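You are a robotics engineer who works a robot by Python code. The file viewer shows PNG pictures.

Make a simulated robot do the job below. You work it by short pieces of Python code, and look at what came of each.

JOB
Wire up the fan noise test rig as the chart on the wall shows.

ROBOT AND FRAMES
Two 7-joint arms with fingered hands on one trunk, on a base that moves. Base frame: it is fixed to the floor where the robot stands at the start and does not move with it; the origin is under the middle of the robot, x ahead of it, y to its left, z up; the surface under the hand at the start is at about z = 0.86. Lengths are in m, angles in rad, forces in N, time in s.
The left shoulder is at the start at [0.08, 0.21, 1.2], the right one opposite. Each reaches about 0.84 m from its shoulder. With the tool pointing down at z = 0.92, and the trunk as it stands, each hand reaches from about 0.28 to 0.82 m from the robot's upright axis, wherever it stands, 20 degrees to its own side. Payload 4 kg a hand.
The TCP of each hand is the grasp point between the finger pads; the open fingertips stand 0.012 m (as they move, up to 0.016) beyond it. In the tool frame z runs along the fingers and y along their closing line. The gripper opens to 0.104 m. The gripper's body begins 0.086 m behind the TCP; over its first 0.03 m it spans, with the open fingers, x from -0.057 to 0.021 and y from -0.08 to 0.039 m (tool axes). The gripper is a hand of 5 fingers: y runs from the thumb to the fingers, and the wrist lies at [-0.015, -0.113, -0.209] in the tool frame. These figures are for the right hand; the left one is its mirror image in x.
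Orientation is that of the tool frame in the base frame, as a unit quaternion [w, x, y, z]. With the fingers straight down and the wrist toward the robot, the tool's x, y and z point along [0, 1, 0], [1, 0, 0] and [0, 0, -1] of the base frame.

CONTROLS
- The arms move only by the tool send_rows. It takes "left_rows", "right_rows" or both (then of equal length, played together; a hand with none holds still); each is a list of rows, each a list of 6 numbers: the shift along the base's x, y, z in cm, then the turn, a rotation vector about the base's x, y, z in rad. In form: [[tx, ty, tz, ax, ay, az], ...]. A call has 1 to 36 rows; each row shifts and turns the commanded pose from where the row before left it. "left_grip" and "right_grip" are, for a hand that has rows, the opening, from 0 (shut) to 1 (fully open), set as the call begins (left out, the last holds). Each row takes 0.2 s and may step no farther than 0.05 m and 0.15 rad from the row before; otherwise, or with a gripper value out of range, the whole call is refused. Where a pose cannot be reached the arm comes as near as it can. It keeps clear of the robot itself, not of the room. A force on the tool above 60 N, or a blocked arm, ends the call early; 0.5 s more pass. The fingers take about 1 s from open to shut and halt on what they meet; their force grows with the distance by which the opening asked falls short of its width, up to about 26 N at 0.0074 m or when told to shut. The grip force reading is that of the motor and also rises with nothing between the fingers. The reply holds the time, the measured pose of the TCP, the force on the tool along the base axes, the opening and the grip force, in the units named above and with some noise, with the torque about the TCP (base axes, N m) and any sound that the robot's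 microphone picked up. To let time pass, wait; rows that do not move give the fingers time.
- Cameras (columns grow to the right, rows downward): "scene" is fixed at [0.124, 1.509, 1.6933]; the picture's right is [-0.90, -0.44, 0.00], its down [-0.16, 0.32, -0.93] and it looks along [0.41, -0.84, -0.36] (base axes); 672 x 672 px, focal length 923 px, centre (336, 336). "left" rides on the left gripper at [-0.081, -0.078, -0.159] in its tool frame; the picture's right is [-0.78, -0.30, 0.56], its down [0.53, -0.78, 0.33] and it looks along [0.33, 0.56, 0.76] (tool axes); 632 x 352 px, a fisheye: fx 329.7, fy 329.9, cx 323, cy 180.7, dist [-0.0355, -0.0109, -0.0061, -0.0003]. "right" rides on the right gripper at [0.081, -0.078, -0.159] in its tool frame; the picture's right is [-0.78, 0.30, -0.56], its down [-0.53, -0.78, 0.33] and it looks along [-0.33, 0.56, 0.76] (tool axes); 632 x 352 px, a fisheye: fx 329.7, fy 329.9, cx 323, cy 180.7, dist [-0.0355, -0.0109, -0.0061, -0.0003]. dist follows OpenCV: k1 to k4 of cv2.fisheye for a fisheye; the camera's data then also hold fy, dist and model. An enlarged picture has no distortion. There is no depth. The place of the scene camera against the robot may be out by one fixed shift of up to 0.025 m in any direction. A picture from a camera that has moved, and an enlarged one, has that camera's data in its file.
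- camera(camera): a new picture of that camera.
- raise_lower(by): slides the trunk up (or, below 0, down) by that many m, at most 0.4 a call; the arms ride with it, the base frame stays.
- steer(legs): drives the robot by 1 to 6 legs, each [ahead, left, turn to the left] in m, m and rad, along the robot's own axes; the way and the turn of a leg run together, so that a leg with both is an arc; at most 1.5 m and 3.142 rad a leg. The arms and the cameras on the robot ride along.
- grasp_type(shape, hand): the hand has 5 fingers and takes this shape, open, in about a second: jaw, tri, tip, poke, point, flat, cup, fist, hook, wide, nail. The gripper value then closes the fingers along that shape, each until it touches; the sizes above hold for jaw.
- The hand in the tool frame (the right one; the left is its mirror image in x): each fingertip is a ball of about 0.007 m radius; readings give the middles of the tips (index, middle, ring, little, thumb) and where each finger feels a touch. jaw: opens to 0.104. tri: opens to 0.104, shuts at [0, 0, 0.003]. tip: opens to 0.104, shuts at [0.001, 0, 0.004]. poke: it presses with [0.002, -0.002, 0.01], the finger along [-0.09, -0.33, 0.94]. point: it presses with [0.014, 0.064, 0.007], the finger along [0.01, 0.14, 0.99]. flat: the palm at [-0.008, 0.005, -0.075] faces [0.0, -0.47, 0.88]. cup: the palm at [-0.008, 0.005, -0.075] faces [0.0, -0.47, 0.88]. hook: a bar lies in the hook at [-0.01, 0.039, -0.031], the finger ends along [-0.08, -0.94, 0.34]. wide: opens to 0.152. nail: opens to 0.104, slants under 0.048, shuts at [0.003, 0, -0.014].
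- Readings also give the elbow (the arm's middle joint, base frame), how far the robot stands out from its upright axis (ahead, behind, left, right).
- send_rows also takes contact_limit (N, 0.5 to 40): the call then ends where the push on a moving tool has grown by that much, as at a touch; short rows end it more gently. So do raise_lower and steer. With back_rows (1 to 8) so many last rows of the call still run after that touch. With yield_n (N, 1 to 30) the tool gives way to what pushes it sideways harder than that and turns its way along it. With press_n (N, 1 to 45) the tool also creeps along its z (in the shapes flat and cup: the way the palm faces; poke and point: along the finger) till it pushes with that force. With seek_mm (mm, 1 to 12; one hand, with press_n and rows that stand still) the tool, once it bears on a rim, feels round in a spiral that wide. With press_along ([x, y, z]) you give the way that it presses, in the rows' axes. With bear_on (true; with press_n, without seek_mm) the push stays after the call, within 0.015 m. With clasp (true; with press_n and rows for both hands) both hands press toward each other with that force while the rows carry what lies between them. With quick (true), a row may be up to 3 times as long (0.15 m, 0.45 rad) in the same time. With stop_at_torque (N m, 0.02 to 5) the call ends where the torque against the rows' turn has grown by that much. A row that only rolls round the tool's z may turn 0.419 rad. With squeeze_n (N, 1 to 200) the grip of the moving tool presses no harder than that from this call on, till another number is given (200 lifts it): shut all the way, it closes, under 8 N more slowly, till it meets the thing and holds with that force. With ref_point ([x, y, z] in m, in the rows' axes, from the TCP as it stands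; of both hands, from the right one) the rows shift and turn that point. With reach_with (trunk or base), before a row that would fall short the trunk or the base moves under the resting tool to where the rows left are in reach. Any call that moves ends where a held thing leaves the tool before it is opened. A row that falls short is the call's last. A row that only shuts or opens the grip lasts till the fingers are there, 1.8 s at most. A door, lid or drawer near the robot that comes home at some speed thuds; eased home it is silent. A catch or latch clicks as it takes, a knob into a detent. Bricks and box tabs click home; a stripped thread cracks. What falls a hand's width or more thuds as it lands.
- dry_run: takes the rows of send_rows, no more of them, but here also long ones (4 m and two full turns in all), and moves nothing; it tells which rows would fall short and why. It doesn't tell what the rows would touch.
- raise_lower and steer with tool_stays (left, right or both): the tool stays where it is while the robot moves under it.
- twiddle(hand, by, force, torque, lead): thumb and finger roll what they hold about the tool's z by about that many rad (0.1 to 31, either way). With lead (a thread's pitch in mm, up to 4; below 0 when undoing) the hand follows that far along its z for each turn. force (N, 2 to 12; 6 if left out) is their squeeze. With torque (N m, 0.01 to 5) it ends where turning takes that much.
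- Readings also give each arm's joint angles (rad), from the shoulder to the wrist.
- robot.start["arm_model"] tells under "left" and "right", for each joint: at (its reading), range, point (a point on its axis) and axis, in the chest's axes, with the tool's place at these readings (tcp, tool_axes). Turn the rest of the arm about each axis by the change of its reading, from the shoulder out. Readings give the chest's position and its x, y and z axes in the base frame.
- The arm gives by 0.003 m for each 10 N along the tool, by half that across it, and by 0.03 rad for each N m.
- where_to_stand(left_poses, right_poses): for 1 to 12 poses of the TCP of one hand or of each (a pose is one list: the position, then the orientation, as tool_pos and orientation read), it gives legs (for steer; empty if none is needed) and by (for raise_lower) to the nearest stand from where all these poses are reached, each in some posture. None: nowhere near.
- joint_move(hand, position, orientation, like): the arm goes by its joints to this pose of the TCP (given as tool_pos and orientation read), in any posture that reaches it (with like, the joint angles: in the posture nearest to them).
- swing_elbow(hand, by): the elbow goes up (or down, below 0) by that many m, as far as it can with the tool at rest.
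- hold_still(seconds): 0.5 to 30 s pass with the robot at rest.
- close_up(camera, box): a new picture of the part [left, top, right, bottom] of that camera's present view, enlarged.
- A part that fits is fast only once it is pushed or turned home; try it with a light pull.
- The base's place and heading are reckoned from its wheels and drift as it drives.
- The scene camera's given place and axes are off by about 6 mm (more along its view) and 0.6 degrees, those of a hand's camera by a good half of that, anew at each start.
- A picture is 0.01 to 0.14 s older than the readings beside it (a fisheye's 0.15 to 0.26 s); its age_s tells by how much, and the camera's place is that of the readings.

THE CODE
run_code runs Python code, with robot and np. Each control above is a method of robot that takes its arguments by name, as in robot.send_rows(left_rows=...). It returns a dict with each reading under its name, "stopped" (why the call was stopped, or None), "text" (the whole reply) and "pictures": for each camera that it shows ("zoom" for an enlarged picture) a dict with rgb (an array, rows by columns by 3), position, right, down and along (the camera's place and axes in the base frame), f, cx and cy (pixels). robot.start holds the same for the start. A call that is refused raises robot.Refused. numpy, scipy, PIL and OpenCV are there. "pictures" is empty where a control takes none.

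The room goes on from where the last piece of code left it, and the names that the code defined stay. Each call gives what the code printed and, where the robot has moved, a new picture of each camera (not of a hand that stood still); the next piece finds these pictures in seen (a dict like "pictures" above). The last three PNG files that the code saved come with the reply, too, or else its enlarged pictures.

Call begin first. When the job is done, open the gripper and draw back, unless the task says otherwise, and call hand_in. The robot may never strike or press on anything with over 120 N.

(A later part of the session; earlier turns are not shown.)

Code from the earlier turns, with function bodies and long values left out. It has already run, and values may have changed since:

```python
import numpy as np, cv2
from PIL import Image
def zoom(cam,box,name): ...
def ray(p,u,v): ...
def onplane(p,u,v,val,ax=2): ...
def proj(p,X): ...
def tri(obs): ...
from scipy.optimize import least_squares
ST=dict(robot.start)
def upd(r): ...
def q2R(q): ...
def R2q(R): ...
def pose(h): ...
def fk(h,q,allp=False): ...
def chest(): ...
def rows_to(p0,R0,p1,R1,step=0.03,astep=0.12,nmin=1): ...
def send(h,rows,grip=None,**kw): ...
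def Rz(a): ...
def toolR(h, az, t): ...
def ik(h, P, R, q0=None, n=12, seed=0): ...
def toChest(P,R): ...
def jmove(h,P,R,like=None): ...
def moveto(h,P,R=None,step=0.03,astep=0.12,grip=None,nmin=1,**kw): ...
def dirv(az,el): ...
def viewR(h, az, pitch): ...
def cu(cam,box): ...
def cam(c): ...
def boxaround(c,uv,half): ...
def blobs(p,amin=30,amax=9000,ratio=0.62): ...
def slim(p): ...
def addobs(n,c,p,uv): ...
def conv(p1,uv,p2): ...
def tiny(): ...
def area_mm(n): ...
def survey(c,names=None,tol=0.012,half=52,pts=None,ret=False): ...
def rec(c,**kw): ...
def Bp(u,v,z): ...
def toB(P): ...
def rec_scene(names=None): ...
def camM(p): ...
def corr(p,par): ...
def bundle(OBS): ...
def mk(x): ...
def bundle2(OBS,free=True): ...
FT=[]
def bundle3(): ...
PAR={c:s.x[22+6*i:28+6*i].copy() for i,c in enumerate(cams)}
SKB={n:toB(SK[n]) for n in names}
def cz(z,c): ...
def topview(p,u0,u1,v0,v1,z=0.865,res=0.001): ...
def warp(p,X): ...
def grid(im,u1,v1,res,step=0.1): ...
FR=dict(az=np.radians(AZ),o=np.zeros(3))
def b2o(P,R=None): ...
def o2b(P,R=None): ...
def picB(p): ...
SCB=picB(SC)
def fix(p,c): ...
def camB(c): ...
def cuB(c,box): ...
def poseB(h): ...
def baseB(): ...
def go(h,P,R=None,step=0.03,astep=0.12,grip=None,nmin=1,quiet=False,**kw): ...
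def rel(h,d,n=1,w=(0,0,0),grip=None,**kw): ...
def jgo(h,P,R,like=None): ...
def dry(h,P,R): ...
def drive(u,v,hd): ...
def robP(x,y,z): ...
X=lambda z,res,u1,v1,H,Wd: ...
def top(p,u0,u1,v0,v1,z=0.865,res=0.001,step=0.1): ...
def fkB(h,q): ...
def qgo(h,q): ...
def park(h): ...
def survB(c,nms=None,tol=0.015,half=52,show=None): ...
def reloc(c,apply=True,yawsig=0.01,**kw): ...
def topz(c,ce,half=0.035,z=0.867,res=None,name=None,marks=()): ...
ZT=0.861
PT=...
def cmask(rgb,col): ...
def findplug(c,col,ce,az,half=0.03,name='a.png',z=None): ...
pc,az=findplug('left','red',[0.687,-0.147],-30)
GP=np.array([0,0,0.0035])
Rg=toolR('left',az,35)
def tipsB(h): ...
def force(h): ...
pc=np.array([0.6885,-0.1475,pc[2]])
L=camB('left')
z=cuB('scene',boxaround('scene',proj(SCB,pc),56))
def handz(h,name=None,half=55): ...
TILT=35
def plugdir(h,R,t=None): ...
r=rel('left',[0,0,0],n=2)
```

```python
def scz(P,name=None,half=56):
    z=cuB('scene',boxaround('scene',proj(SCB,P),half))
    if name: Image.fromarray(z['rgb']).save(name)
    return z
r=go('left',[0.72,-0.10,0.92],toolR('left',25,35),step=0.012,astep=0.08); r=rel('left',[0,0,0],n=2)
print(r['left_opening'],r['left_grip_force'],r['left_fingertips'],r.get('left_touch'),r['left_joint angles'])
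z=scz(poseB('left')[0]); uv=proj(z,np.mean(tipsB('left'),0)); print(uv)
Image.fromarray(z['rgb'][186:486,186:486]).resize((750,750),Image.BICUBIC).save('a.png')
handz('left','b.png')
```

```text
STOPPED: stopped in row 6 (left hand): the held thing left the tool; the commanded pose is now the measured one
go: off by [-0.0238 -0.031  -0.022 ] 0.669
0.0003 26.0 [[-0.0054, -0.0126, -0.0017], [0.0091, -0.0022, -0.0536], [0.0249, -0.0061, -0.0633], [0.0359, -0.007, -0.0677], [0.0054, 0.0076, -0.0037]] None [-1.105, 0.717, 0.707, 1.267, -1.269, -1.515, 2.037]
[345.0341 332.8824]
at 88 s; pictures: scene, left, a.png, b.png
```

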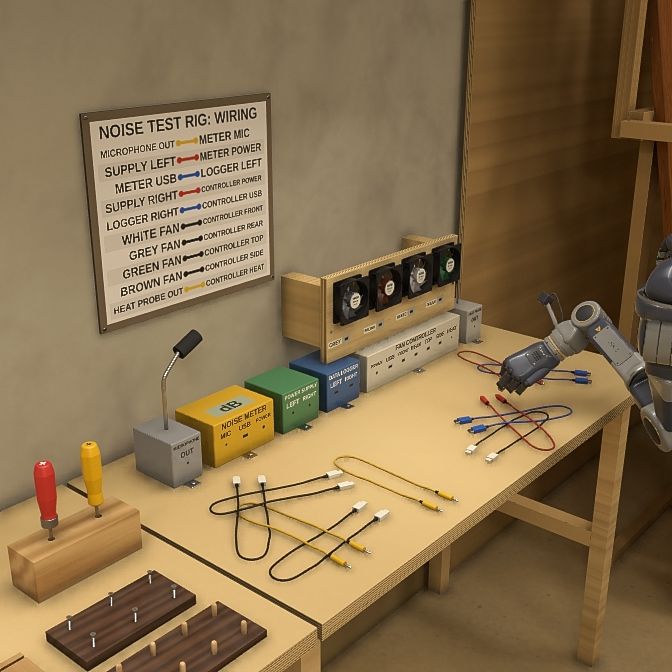

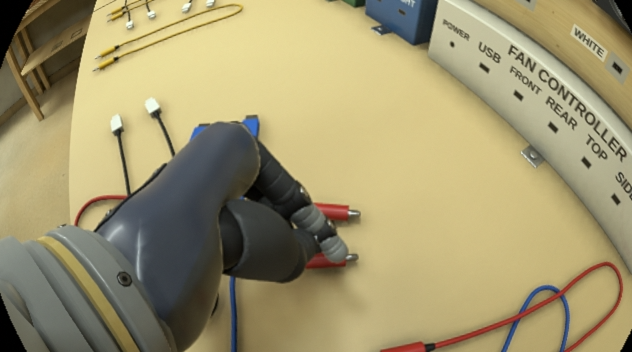

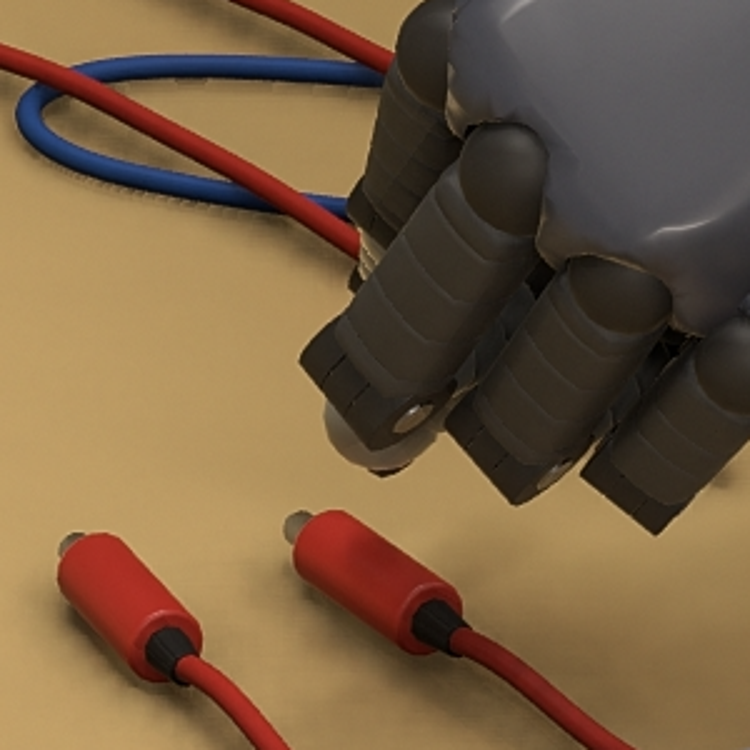

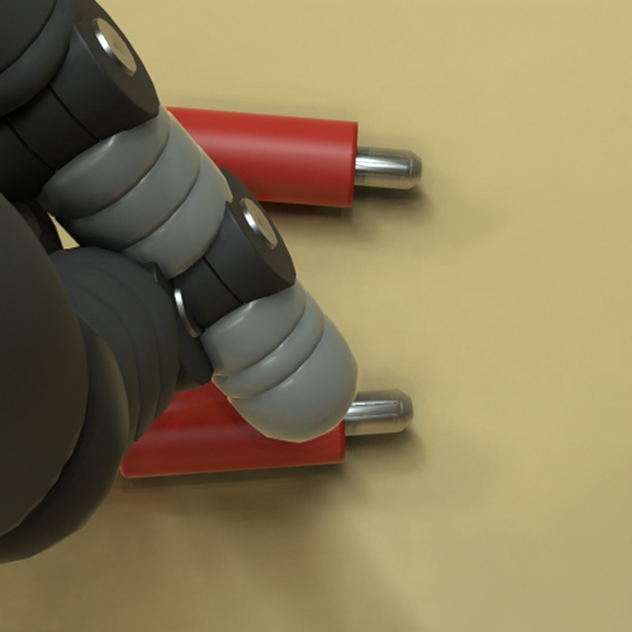

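```python
r=rel('left',[0,0,0.03],n=4,grip=0.25); 
def hoverpose(h,pc,az,t=None):
    # hand back and up so that the plug shows in front of the fingers
    R=toolR(h,az,TILT if t is None else t); sg=1 if h=='left' else -1
    return pc-0.045*dirv(az,0)-sg*0.018*dirv(az+90,0)+[0,0,0.06],R
pc=np.array([0.70,-0.135,0.8665])
r=go('left',*hoverpose('left',pc,-20)); r=rel('left',[0,0,0],n=2); print(r['left_fingertips'])
pc,az=findplug('left','red',pc,-20)
```

```text
[[-0.0001, 0.0203, 0.0035], [0.0083, -0.0024, -0.0467], [0.0253, -0.0071, -0.055], [0.0357, -0.0081, -0.0621], [-0.0002, -0.0207, 0.0036]]
red centre [ 0.6961 -0.1308] az -26.5 len 0.0297 wid 0.013
at 91 s; pictures: scene, left, a.png
```

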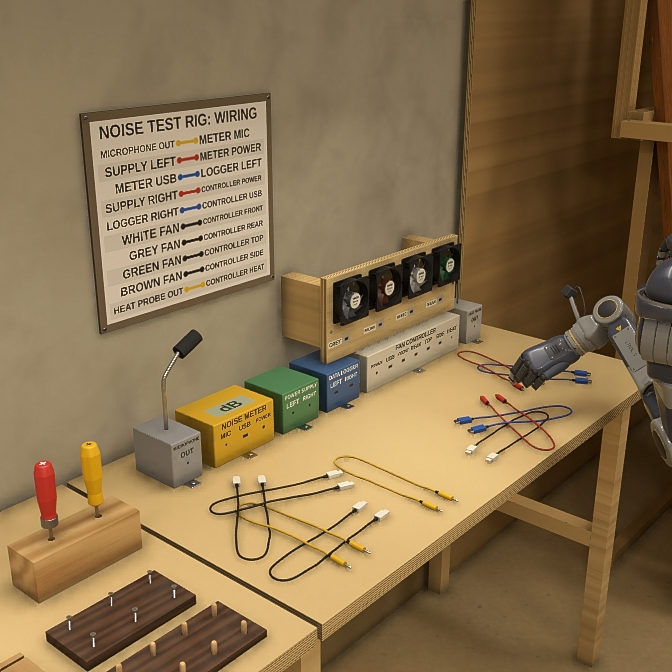

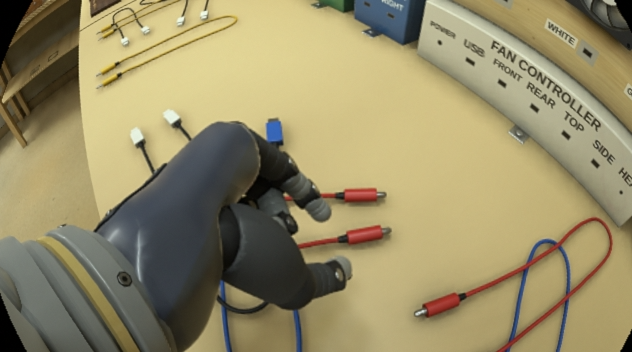

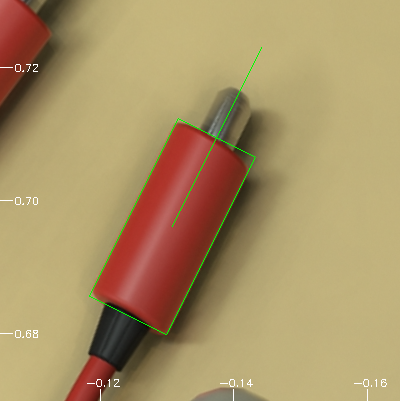

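```python
PT['red'].update(w=0.012,h=0.012)
def settle(t=0.6): return upd(robot.hold_still(seconds=t))
settle(1.0); findplug('left','red',pc,az)
r=go('left',[0.66,-0.10,0.96],toolR('left',-30,35)); findplug('left','red',pc,az); settle(); findplug('left','red',pc,az); settle(); findplug('left','red',pc,az)
L=camB('left'); p,R=poseB('left'); print(R.T@(o2b(cam('left')['position'])-p))
r=go('left',[0.66,-0.19,0.94],toolR('left',-10,35)); findplug('left','red',pc,az); settle(); findplug('left','red',pc,az)
p,R=poseB('left'); print(R.T@(o2b(cam('left')['position'])-p))
```

```text
red centre [ 0.6959 -0.1312] az -26.25 len 0.0298 wid 0.0129
red centre [ 0.695  -0.1294] az -27.25 len 0.0299 wid 0.0121
red centre [ 0.695  -0.1311] az -26.5 len 0.0296 wid 0.0119
red centre [ 0.6951 -0.1309] az -26.5 len 0.0297 wid 0.012
[-0.0802 -0.0783 -0.1583]
red centre [ 0.6988 -0.1364] az -27.0 len 0.0193 wid 0.0137
red centre [ 0.6983 -0.1325] az -27.25 len 0.021 wid 0.0139
[-0.0814 -0.0786 -0.159 ]
at 95 s; pictures: scene, left, a.png
```

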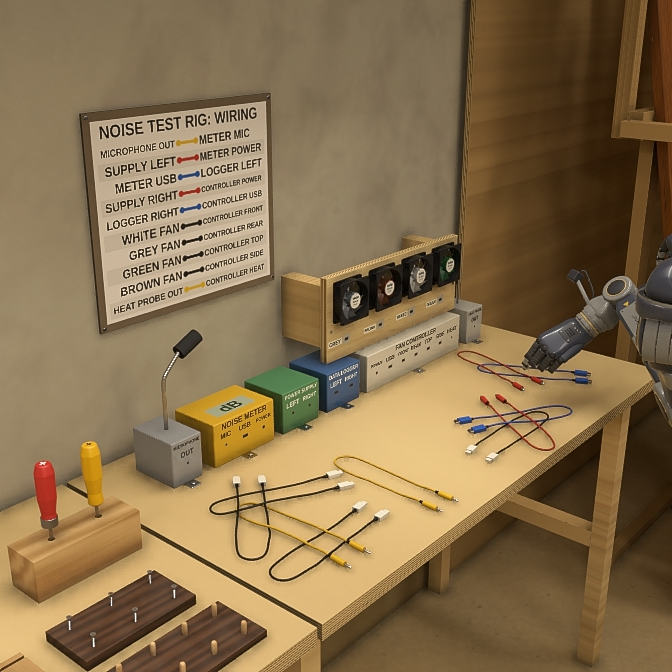

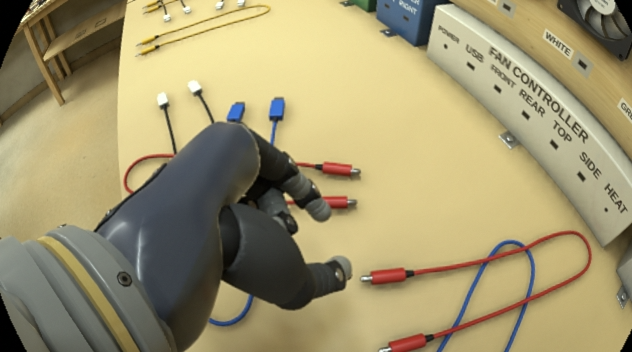

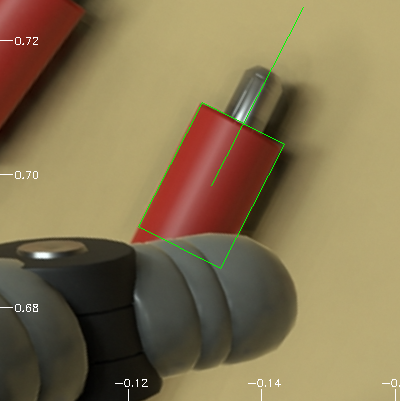

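```python
CAL={'left':[],'right':[]}
def calview(c):
    settle(0.8); f=survB(c,tol=0.015)
    for n,(z,uv,a) in f.items(): CAL[c].append((n,z,uv,len(set(o[3] for o in CAL[c])) if n==list(f)[0] else CAL[c][-1][3]))
    p,R=poseB(c); L=cam(c); print(list(f),R.T@(o2b(L['position'])-p))
calview('left')
for P,R in [([0.84,-0.08,0.94],toolR('left',0,35)),([0.86,0.15,0.93],toolR('left',0,40)),([0.76,0.2,1.04],toolR('left',-25,55)),([0.78,0.28,1.0],viewR('left',-25,25)),([0.78,0.1,0.98],viewR('left',0,25)),([0.80,0.05,0.94],toolR('left',0,35))]:
    go('left',P,R); calview('left')
tiny()
```

```text
['cPOW', 'cUSB', 'cFRONT', 'cREAR', 'cTOP', 'cSIDE', 'cHEAT', 'WHITE'] [-0.0823 -0.0778 -0.1582]
['cPOW', 'cUSB', 'cFRONT', 'cREAR', 'GREY', 'BROWN', 'WHITE'] [-0.0815 -0.0781 -0.1582]
['mMIC', 'mUSB', 'mPOW', 'sR', 'lL', 'lR', 'GREY'] [-0.0818 -0.0772 -0.1588]
['mUSB', 'mPOW', 'sL', 'sR', 'lL', 'lR', 'cPOW', 'GREY', 'BROWN'] [-0.0811 -0.0782 -0.1573]
['mMIC', 'sL', 'sR', 'lL', 'lR', 'cPOW', 'GREY'] [-0.0811 -0.078  -0.1591]
['sR', 'lL', 'lR', 'cPOW', 'cUSB', 'cFRONT', 'cREAR', 'cTOP', 'cSIDE', 'GREY', 'BROWN'] [-0.0805 -0.0776 -0.1562]
['mPOW', 'sR', 'lL', 'lR', 'cPOW', 'cUSB', 'GREY'] [-0.0813 -0.0788 -0.1567]
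at 115 s; pictures: scene, left, t.png
```

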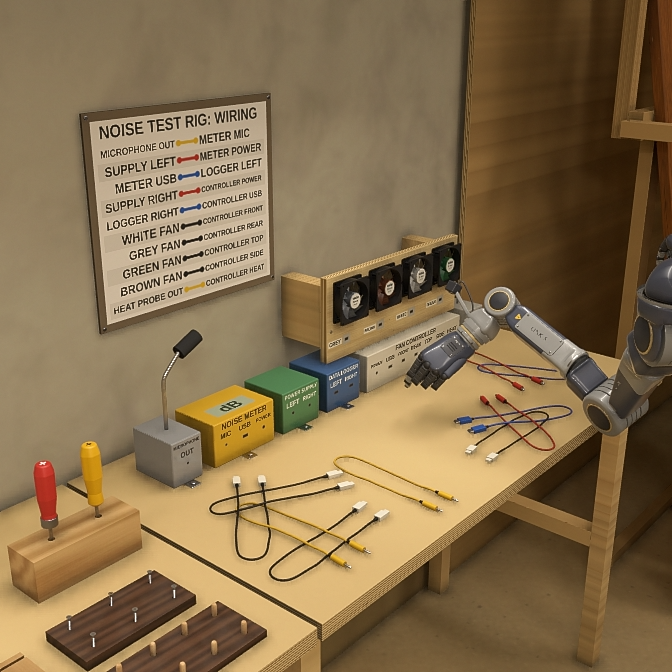

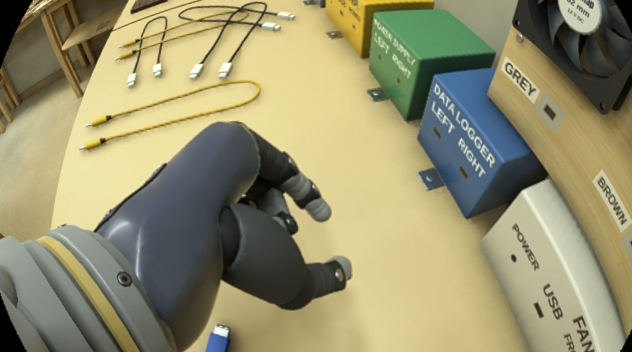

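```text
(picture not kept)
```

```python
def calfit(c,apply=False):
    ce=np.array([0.94,0.1,0.9])
    def f(x):
        out=[]
        for n,z,uv,k in CAL[c]:
            q=corr(z,x[:6]); Xp=ce+Rz(x[9])@(SKB[n]-ce)+x[6:9]
            out+=list((proj(q,Xp)-uv)/q['f']*((Xp-q['position'])@q['along'])/0.0002)
        return np.array(out+list((x[:3]+PAR[c][:3])/0.006)+list((x[3:6]+PAR[c][3:])/0.004))
    s=least_squares(f,np.zeros(10),x_scale=0.01,loss='soft_l1'); x=s.x; rs=s.fun[:-6].reshape(-1,2)*0.2
    ks=np.array([o[3] for o in CAL[c]]); print('rms mm',np.sqrt((rs**2).mean()),'per view mean',[rs[ks==k].mean(0).round(2) for k in sorted(set(ks))])
    print('delta',x,'new PAR',PAR[c]+x[:6],'sd',np.sqrt(np.diag(np.linalg.inv(s.jac.T@s.jac))))
    if apply:
        PAR[c]=PAR[c]+x[:6]; M=Rz(FR['az']); FR['o']=FR['o']+M@(ce+[x[6],x[7],0]-Rz(x[9])@ce); FR['o'][2]=0; FR['az']+=x[9]; CAL[c]=[]
    return x
x=calfit('left')
```

```text
rms mm 0.49401986922272856 per view mean [array([0.13, 0.5 ]), array([ 0.14, -0.05]), array([-0.11,  0.13]), array([ 0.11, -0.09]), array([-0.49,  0.39]), array([ 0.2 , -0.35]), array([-1.04, -0.67])]
delta [-0.0067 -0.0003 -0.0018 -0.0012 -0.0025 -0.0018 -0.0004 -0.0001  0.0009  0.0059] new PAR [-0.003   0.003  -0.0002 -0.0031 -0.0013 -0.0098] sd [0.0005 0.0007 0.0005 0.0003 0.0003 0.0003 0.0002 0.0001 0.0003 0.0004]
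at 115 s; pictures: none, as the robot has not moved
```

```python
x=calfit('left',apply=True)
c,zt,ft,ob=FT[0]; print('fingertip',proj(corr(zt,PAR[c]),ft),ob)
def approach(h,col,pc,az,t=None,op=0.22,back=0.0):
    R=toolR(h,az,TILT if t is None else t); G=np.array([pc[0],pc[1],ZT+0.0073])-back*dirv(az,0)-R@GP
    go(h,G+[0,0,0.03],R,grip=op); go(h,G+[0,0,0.008],R,step=0.008); settle(0.5)
    e=G[:2]-poseB(h)[0][:2]
    rel(h,[e[0],e[1],-0.003],n=2)
    r=rel(h,[0,0,-0.010],n=10,contact_limit=2.0); settle(0.5)
    print('tips mid',np.mean(tipsB(h),0),'want',G+R@GP)
    return r
def status(h):
    print(h,'open',ST[h+'_opening'],'grip',ST[h+'_grip_force'],'tips',ST[h+'_fingertips'][0],ST[h+'_fingertips'][4],'touch',LAST.get(h+'_touch'),'F',force(h).round(1))
LAST={}
def upd(r):
    global LAST
    for k,v in r.items():
        if k!='pictures': ST[k]=v
    LAST={k:v for k,v in r.items() if k!='pictures'}
    return r
go('left',*hoverpose('left',pc,az)); settle()
pc,az=findplug('left','red',pc,az)
approach('left','red',pc,az,op=0.2); findplug('left','red',pc,az)
r=rel('left',[0,0,0],n=10,grip=0.0,squeeze_n=6,press_n=3,press_along=[0,0,-1]); status('left'); print(tipsB('left')); settle(); handz('left','b.png')
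```

```text
rms mm 0.49401986922272856 per view mean [array([0.13, 0.5 ]), array([ 0.14, -0.05]), array([-0.11,  0.13]), array([ 0.11, -0.09]), array([-0.49,  0.39]), array([ 0.2 , -0.35]), array([-1.04, -0.67])]
delta [-0.0067 -0.0003 -0.0018 -0.0012 -0.0025 -0.0018 -0.0004 -0.0001  0.0009  0.0059] new PAR [-0.003   0.003  -0.0002 -0.0031 -0.0013 -0.0098] sd [0.0005 0.0007 0.0005 0.0003 0.0003 0.0003 0.0002 0.0001 0.0003 0.0004]
fingertip [259.7712 258.2413] (248, 260)
red centre [ 0.6946 -0.1292] az -26.5 len 0.0302 wid 0.0128
STOPPED: stopped in row 8 (left hand): the force on the tool changed by as much as was asked; the commanded pose now lies on the row's line, as far along as the tool got
tips mid [ 0.6943 -0.1281  0.8706] want [ 0.6946 -0.1292  0.8683]
red centre [ 0.6942 -0.1273] az -26.75 len 0.0298 wid 0.0131
left open 0.0063 grip 5.7 tips [-0.0008, 0.0106, 0.0036] [-0.0003, -0.0107, 0.003] touch [[-0.0004, 0.0063, 0.0056], None, None, None, [0.0011, -0.005, 0.0035]] F [-0.3 -0.4  2.2]
(array([ 0.7017, -0.1178,  0.8697]), array([ 0.6916, -0.1366,  0.8698]))
at 127 s; pictures: scene, left, a.png, b.png
```

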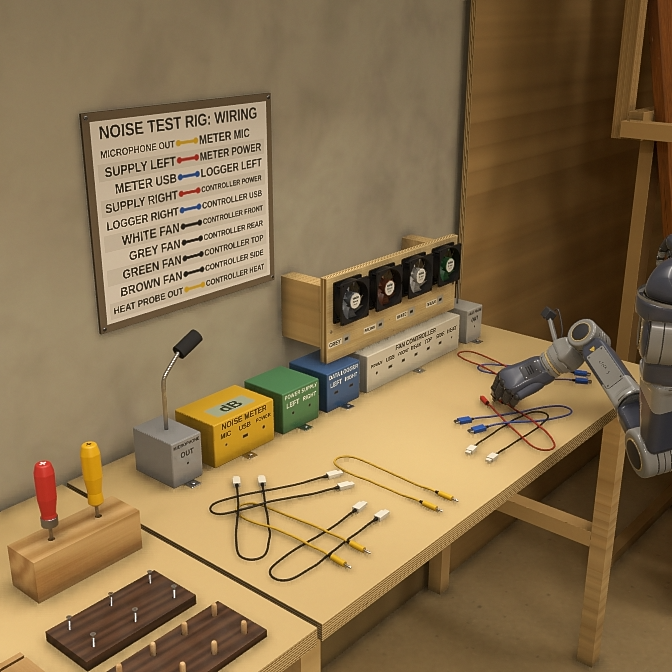

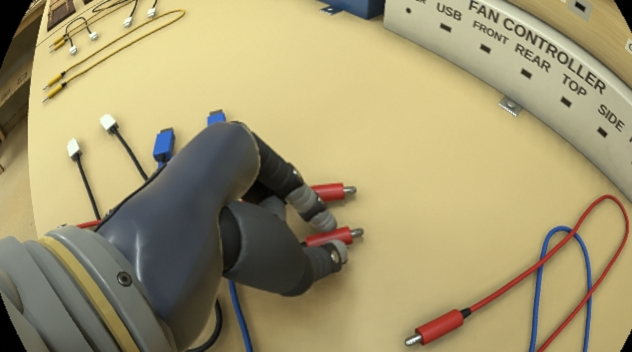

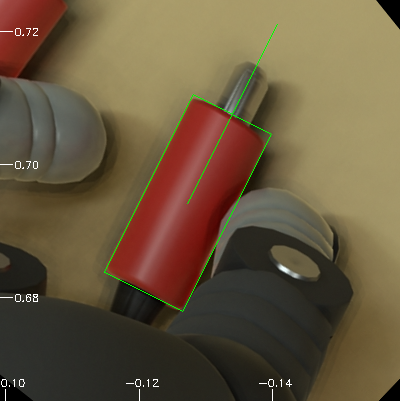

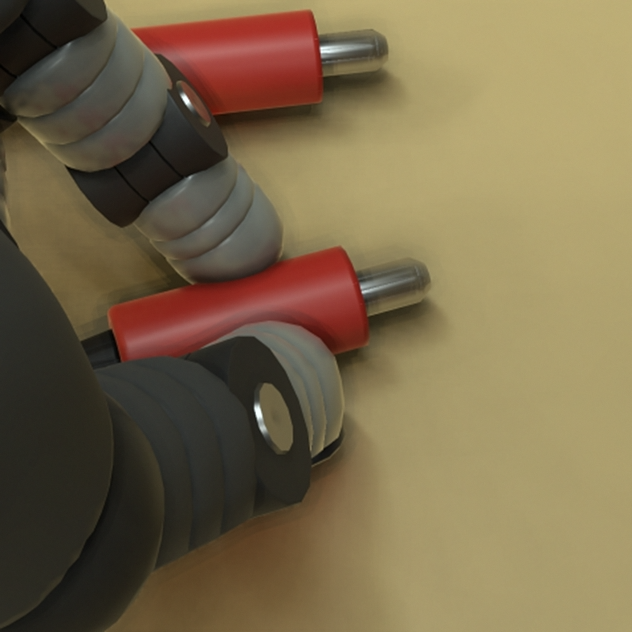

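```python
r=rel('left',[0,0,0.032],n=4); settle(); status('left'); a=handz('left')
r=go('left',[0.73,-0.09,0.915],toolR('left',15,35),step=0.012,astep=0.08); settle(); status('left'); b=handz('left')
settle(4); status('left'); c_=handz('left')
def strip(ims,name,size=330):
    Image.fromarray(np.hstack([cv2.resize(i['rgb'] if isinstance(i,dict) else i,(size,size),interpolation=cv2.INTER_AREA) for i in ims])).save(name)
strip([a,b,c_],'a.png')
def sccrop(P,w=0.04):
    z=scz(P); uv=proj(z,P); k=int(w*z['f']/((P-z['position'])@z['along'])); x,y=int(uv[0]),int(uv[1]); x0,y0=max(x-k,0),max(y-k,0)
    q=dict(z); sc=600/(2*k); q['rgb']=cv2.resize(z['rgb'][y0:y0+2*k,x0:x0+2*k],(600,600),interpolation=cv2.INTER_CUBIC)
    q['f']=z['f']*sc; q['cx']=(z['cx']-x0)*sc; q['cy']=(z['cy']-y0)*sc; return q
q=sccrop(np.mean(tipsB('left'),0)); Image.fromarray(q['rgb']).save('b.png'); print([proj(q,t) for t in tipsB('left')])
```

```text
left open 0.0063 grip 5.4 tips [-0.0008, 0.0106, 0.0036] [-0.0004, -0.0109, 0.0033] touch [[0.0006, 0.0051, 0.0055], None, None, None, [0.0015, -0.0049, 0.0053]] F [-0.  -0.2  0.2]
STOPPED: stopped in row 9 (left hand): the held thing left the tool; the commanded pose is now the measured one
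left open 0.0001 grip 6.0 tips [-0.0017, 0.0051, 0.0038] [-0.0003, -0.0052, 0.0029] touch None F [ 0.1 -0.7  0.5]
left open 0.0001 grip 6.3 tips [-0.0017, 0.0051, 0.0038] [-0.0003, -0.0052, 0.0029] touch None F [ 0.1 -0.2  0.3]
[array([283.9466, 313.5754]), array([319.4999, 288.4351])]
at 136 s; pictures: scene, left, a.png, b.png
```

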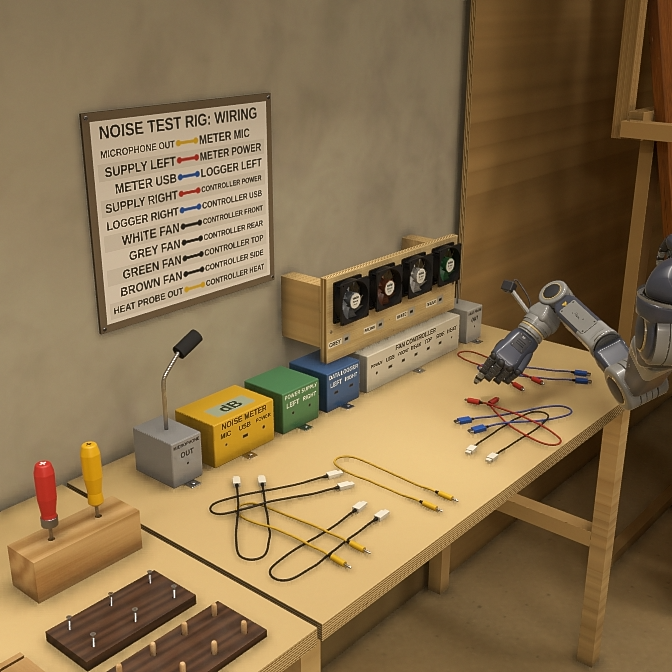

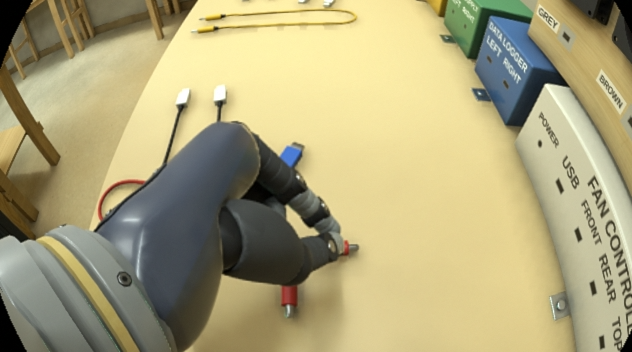

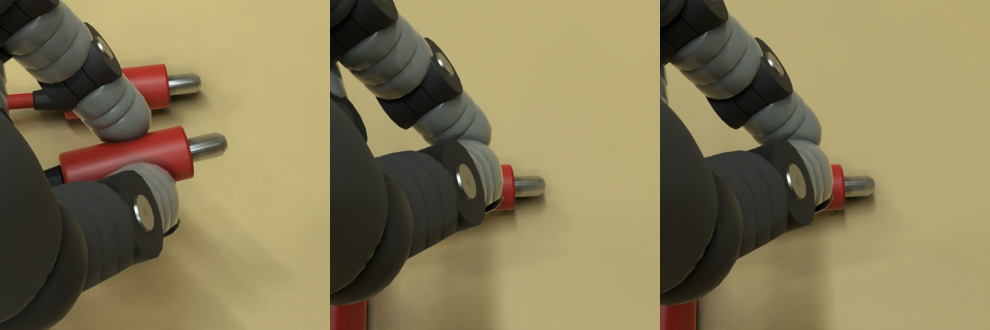

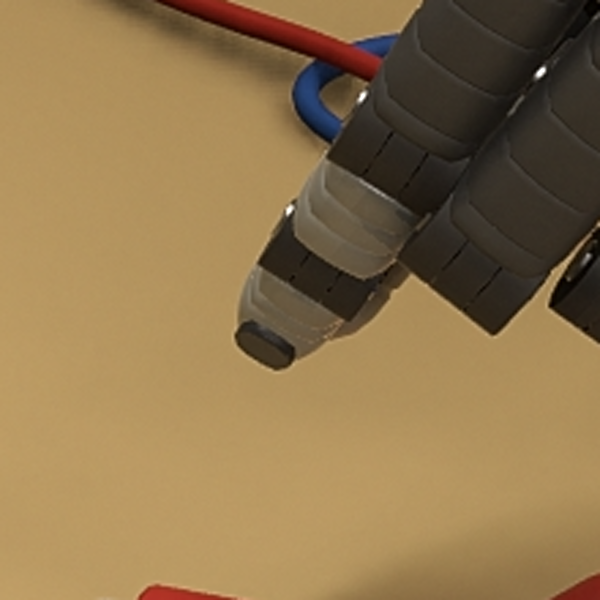

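```python
r=go('left',[0.70,-0.09,0.95],toolR('left',0,25),grip=0.3)
r=upd(robot.grasp_type(shape='nail',hand='left')); r=rel('left',[0,0,0],n=5,grip=0.22); settle(); print(r['left_fingertips'],r['left_opening'])
L=camB('left'); Image.fromarray(top(L,0.55,0.85,-0.25,0.1,res=0.0006,step=0.05)).save('a.png')
q=sccrop(np.mean(tipsB('left'),0),0.05); Image.fromarray(q['rgb']).save('b.png'); print([proj(q,t) for t in tipsB('left')])
z=scz([0.66,-0.06,0.865],'c.png')
```

```text
[[-0.0033, 0.0192, -0.0138], [0.0094, -0.0038, -0.0471], [0.0251, -0.0064, -0.0544], [0.0363, -0.0076, -0.0615], [-0.0023, -0.0185, -0.0152]] 0.0229
[array([237.2625, 333.8829]), array([364.8799, 267.2276])]
at 142 s; pictures: scene, left, a.png, b.png, c.png
```

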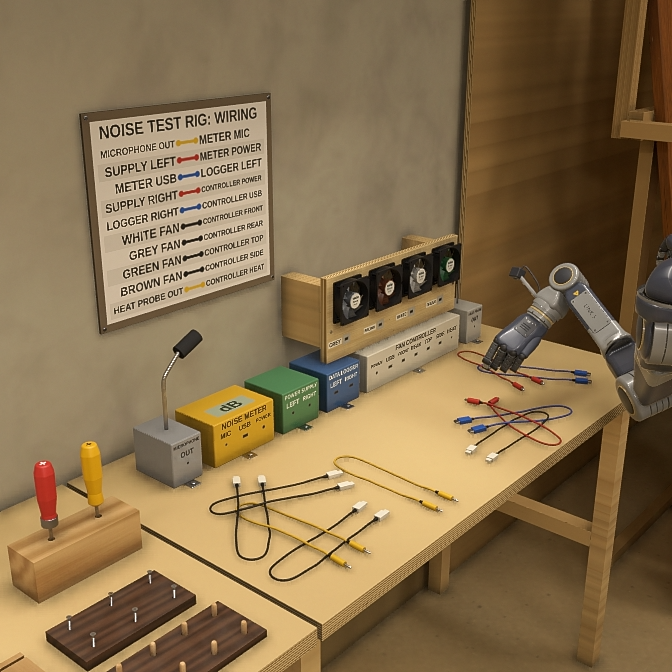

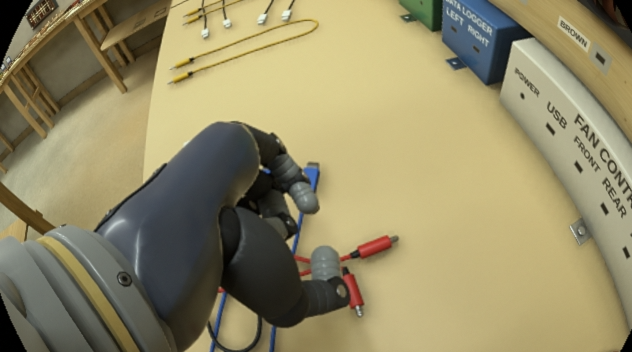

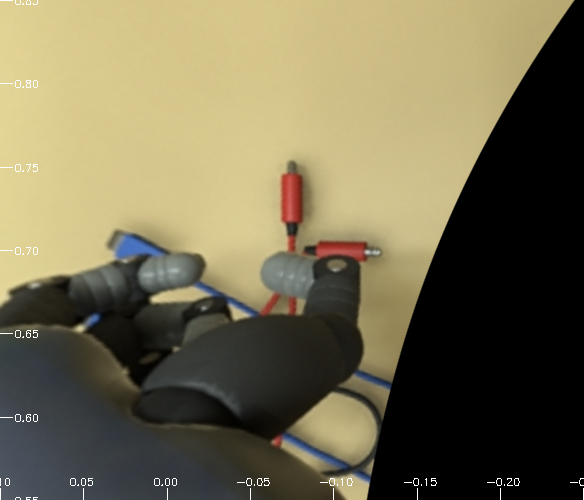

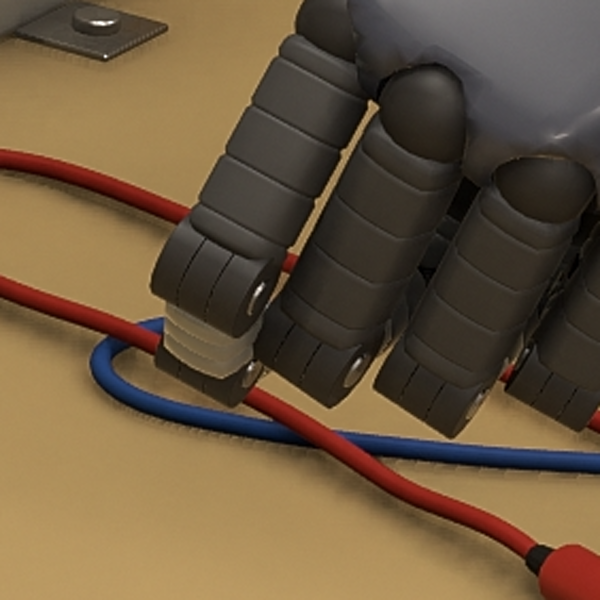

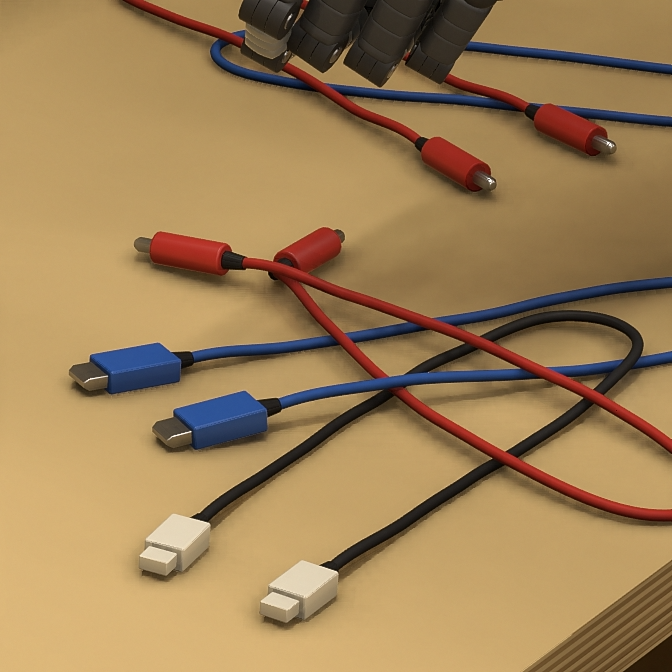

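```python
def gp(h):
    sh=ST[h+'_shape']; sg=-1 if h=='left' else 1
    return np.array([0.003*sg,0,-0.0147]) if sh=='nail' else np.array([0,0,0.0035])
def hoverpose(h,pc,az,t=None):
    R=toolR(h,az,TILT if t is None else t); sg=1 if h=='left' else -1
    return pc-0.045*dirv(az,0)-sg*0.018*dirv(az+90,0)+[0,0,0.06]-R@gp(h),R
def approach(h,pc,az,t=None,op=0.22,back=0.0,lim=2.0):
    R=toolR(h,az,TILT if t is None else t); G=np.array([pc[0],pc[1],ZT+0.0073])-back*dirv(az,0)-R@gp(h)
    go(h,G+[0,0,0.03],R,grip=op); go(h,G+[0,0,0.009],R,step=0.008); settle(0.5)
    e=G[:2]-poseB(h)[0][:2]
    rel(h,[e[0],e[1],-0.002],n=2)
    r=rel(h,[0,0,-0.012],n=12,contact_limit=lim); settle(0.5)
    print('tips mid',np.mean(tipsB(h),0),'want',G+R@gp(h))
    return r
def handz(h,name=None,half=55):
    p,R=poseB(h); L=camB(h); z=cuB(h,boxaround(h,proj(L,p+R@gp(h)+0.006*plugdir(h,R)),half))
    if name: Image.fromarray(z['rgb']).save(name)
    return z
TILT=20
pc=np.array([0.731,-0.075,0.867]); go('left',*hoverpose('left',pc,0)); settle()
pc,az=findplug('left','red',pc,0)
approach('left',pc,az,op=0.22,back=0.002); a=handz('left')
r=rel('left',[0,0,0],n=4,press_n=3,press_along=[0,0,-1]); print(tipsB('left'))
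r=rel('left',[0,0,0],n=10,grip=0.0,squeeze_n=5,press_n=3,press_along=[0,0,-1]); status('left'); print(tipsB('left')); settle(); b=handz('left')
strip([a,b],'b.png',500)
```

```text
red centre [ 0.7322 -0.076 ] az 0.5 len 0.0295 wid 0.013
STOPPED: stopped in row 11 (left hand): the force on the tool changed by as much as was asked; the commanded pose now lies on the row's line, as far along as the tool got
tips mid [ 0.7306 -0.0772  0.8687] want [ 0.7302 -0.076   0.8683]
(array([ 0.7311, -0.0577,  0.8681]), array([ 0.7302, -0.0957,  0.8695]))
left open 0.0078 grip 4.8 tips [-0.0041, 0.0103, -0.0141] [-0.0035, -0.013, -0.0149] touch [[-0.0035, 0.005, -0.0143], None, None, None, [-0.0007, -0.0069, -0.0121]] F [-0.2 -0.6  3. ]
(array([ 0.7321, -0.066 ,  0.8683]), array([ 0.7315, -0.0893,  0.869 ]))
at 153 s; pictures: scene, left, a.png, b.png
```

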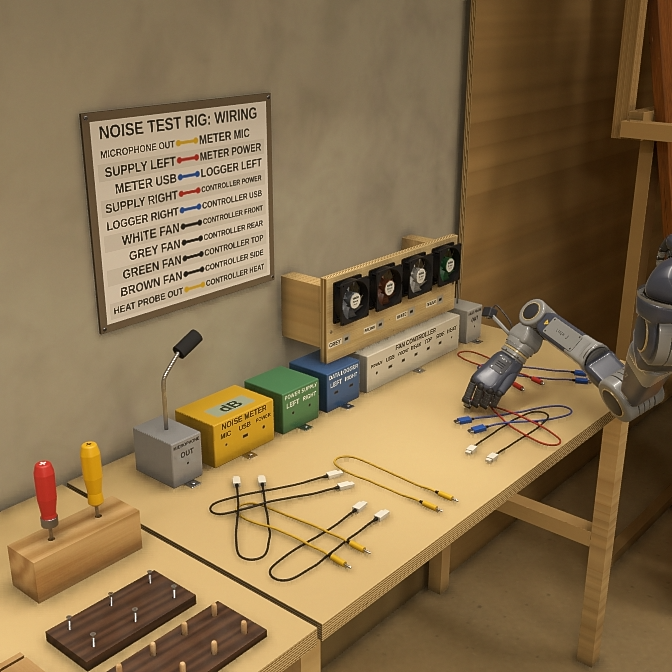

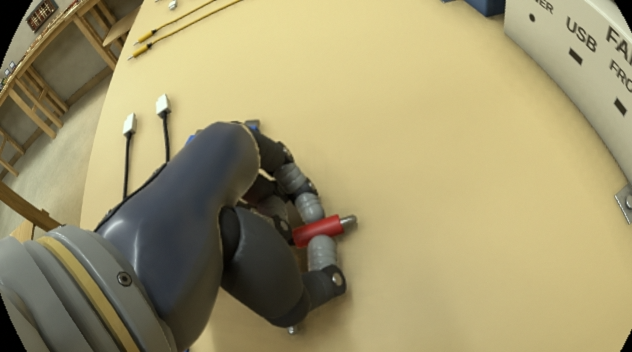

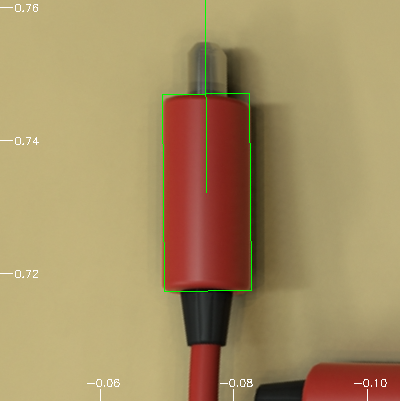

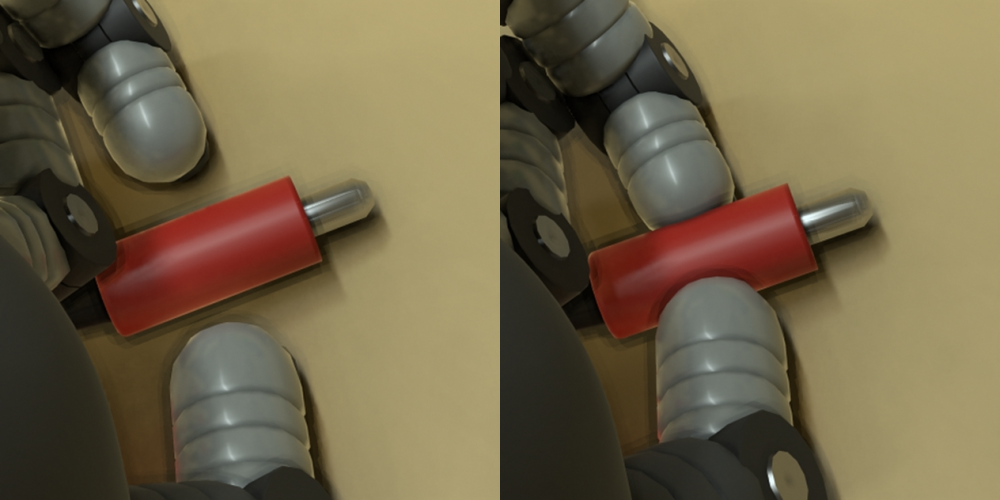

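```python
r=rel('left',[0,0,0.014],n=3); settle(); status('left'); ims=[handz('left')]
for i in range(2):
    settle(4); status('left'); ims.append(handz('left'))
strip(ims,'a.png')
```

```text
left open 0.0072 grip 3.0 tips [-0.0028, 0.0101, -0.0131] [-0.0035, -0.013, -0.0149] touch [[-0.0028, 0.0043, -0.0129], None, None, None, [-0.0026, -0.0067, -0.0147]] F [-0.2  0.7  0.5]
left open 0.0082 grip 3.4 tips [-0.0043, 0.0093, -0.0138] [-0.0035, -0.013, -0.0149] touch [[-0.0037, 0.0047, -0.0134], None, None, None, [-0.0027, -0.0072, -0.0141]] F [ 0.1  0.1 -0.5]
left open 0.0082 grip 2.6 tips [-0.0043, 0.0093, -0.0138] [-0.0035, -0.013, -0.0149] touch [[-0.0046, 0.0052, -0.014], None, None, None, [-0.0025, -0.0062, -0.0139]] F [ 0.3  0.8 -0.8]
at 163 s; pictures: scene, left, a.png
```

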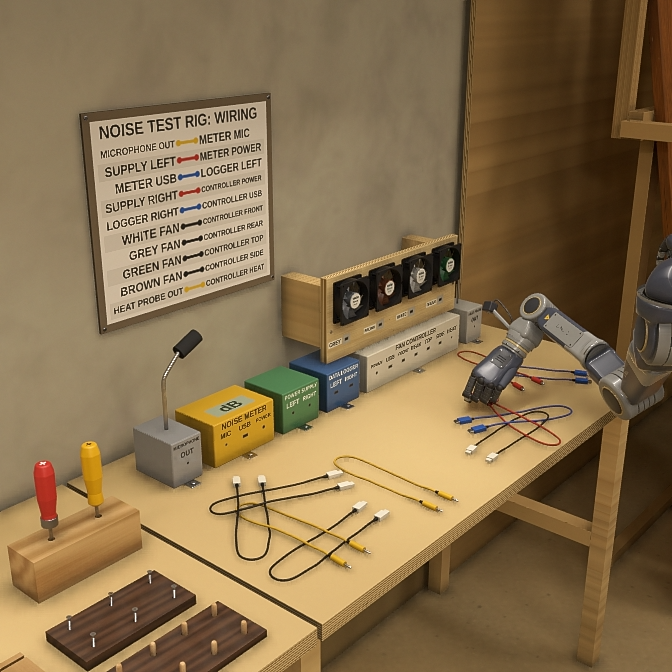

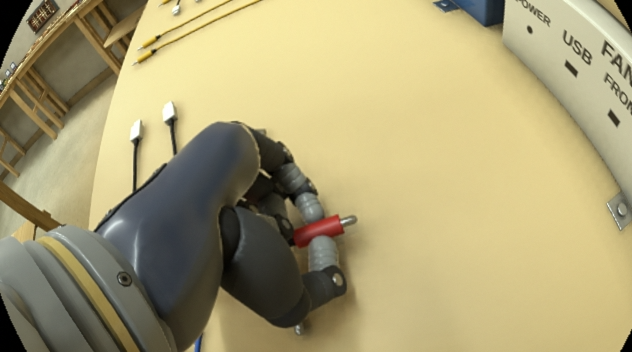

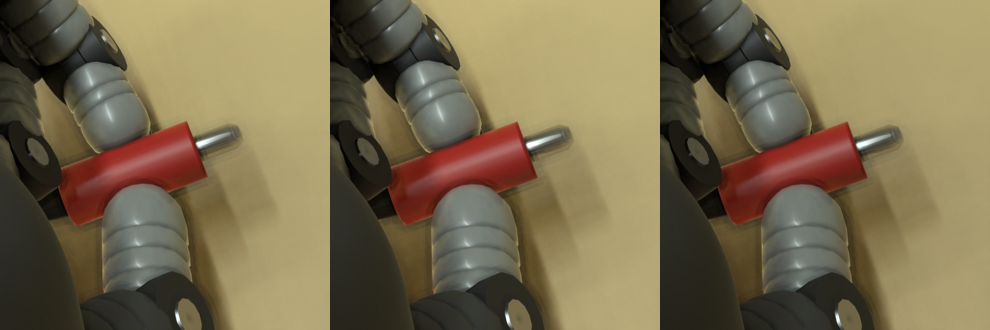

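```python
r=rel('left',[0,0,0],n=6,grip=0.0,squeeze_n=9); settle(2); status('left'); ims=[handz('left')]
r=go('left',[0.78,-0.02,0.895],step=0.01); settle(); status('left'); ims.append(handz('left'))
if not r['stopped']:
    r=go('left',[0.82,0.10,0.905],step=0.012); settle(); status('left'); ims.append(handz('left'))
strip(ims,'a.png')
z=cuB('scene',[410,340,600,490]); Image.fromarray(z['rgb']).save('b.png')
```

```text
left open 0.0078 grip 3.6 tips [-0.0043, 0.0093, -0.0138] [-0.0035, -0.013, -0.0149] touch [[-0.0043, 0.0055, -0.0144], None, None, None, [-0.0018, -0.0069, -0.0144]] F [ 0.1  0.1 -0.2]
left open 0.0084 grip 3.7 tips [-0.0043, 0.0093, -0.0138] [-0.0035, -0.013, -0.0149] touch [[-0.0045, 0.0049, -0.0142], None, None, None, [-0.0034, -0.0071, -0.0145]] F [-0.5  0.6 -0.3]
left open 0.0078 grip 4.4 tips [-0.0023, 0.0102, -0.0135] [-0.0029, -0.0125, -0.0159] touch [[-0.0029, 0.0041, -0.0139], None, None, None, [-0.0033, -0.0071, -0.0147]] F [-0.8  0.2 -0.5]
at 173 s; pictures: scene, left, a.png, b.png
```

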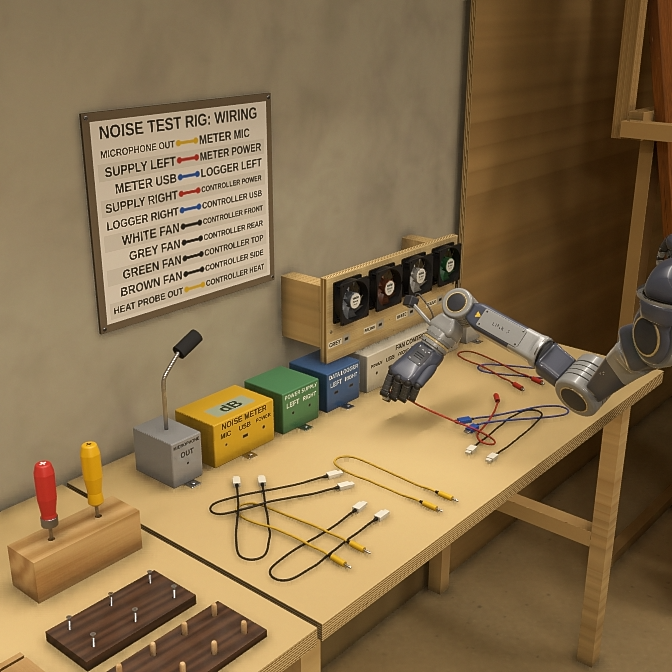

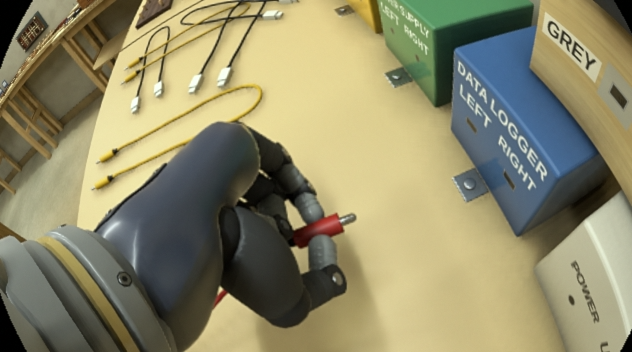

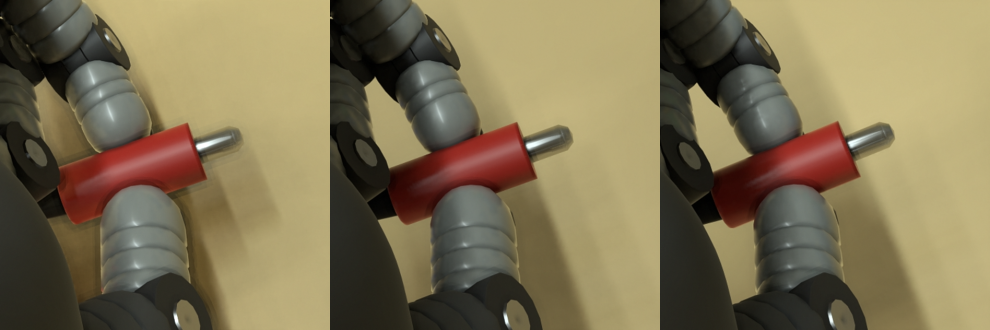

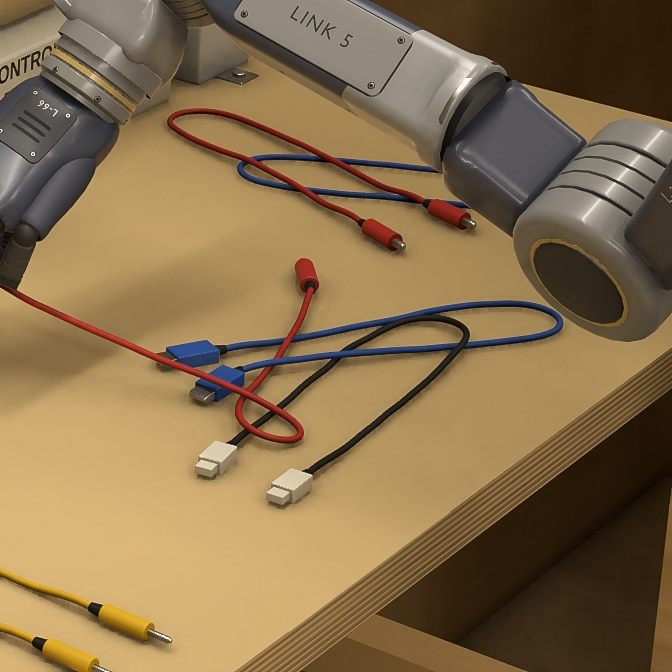

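```python
r=go('left',[0.85,0.19,0.91],step=0.01); settle(); status('left'); ims=[cuB('scene',[410,360,550,500])]
if not r['stopped']:
    r=go('left',[0.885,0.2714,0.89],step=0.01); settle(); status('left'); ims.append(cuB('scene',[410,360,550,500]))
strip(ims,'a.png',450)
print(r['left_joint angles'],o2b(r['left_elbow']))
handz('left','b.png',70)
q=sccrop(np.mean(tipsB('left'),0)+[0.02,0,0],0.05); Image.fromarray(q['rgb']).save('c.png')
```

```text
left open 0.0077 grip 4.4 tips [-0.004, 0.0104, -0.0138] [-0.0029, -0.0125, -0.0159] touch [[-0.0033, 0.0052, -0.014], None, None, None, [-0.0018, -0.0079, -0.0145]] F [0.1 0.2 0.2]
left open 0.0072 grip 3.9 tips [-0.004, 0.0087, -0.014] [-0.0039, -0.014, -0.0147] touch [[-0.0048, 0.004, -0.0126], None, None, None, [-0.0015, -0.0082, -0.0137]] F [-0.2  0.6  1.1]
[0.066, 1.098, 0.572, 0.607, -1.114, -1.222, 1.578] [0.5159 0.076  1.0462]
at 179 s; pictures: scene, left, a.png, b.png, c.png
```

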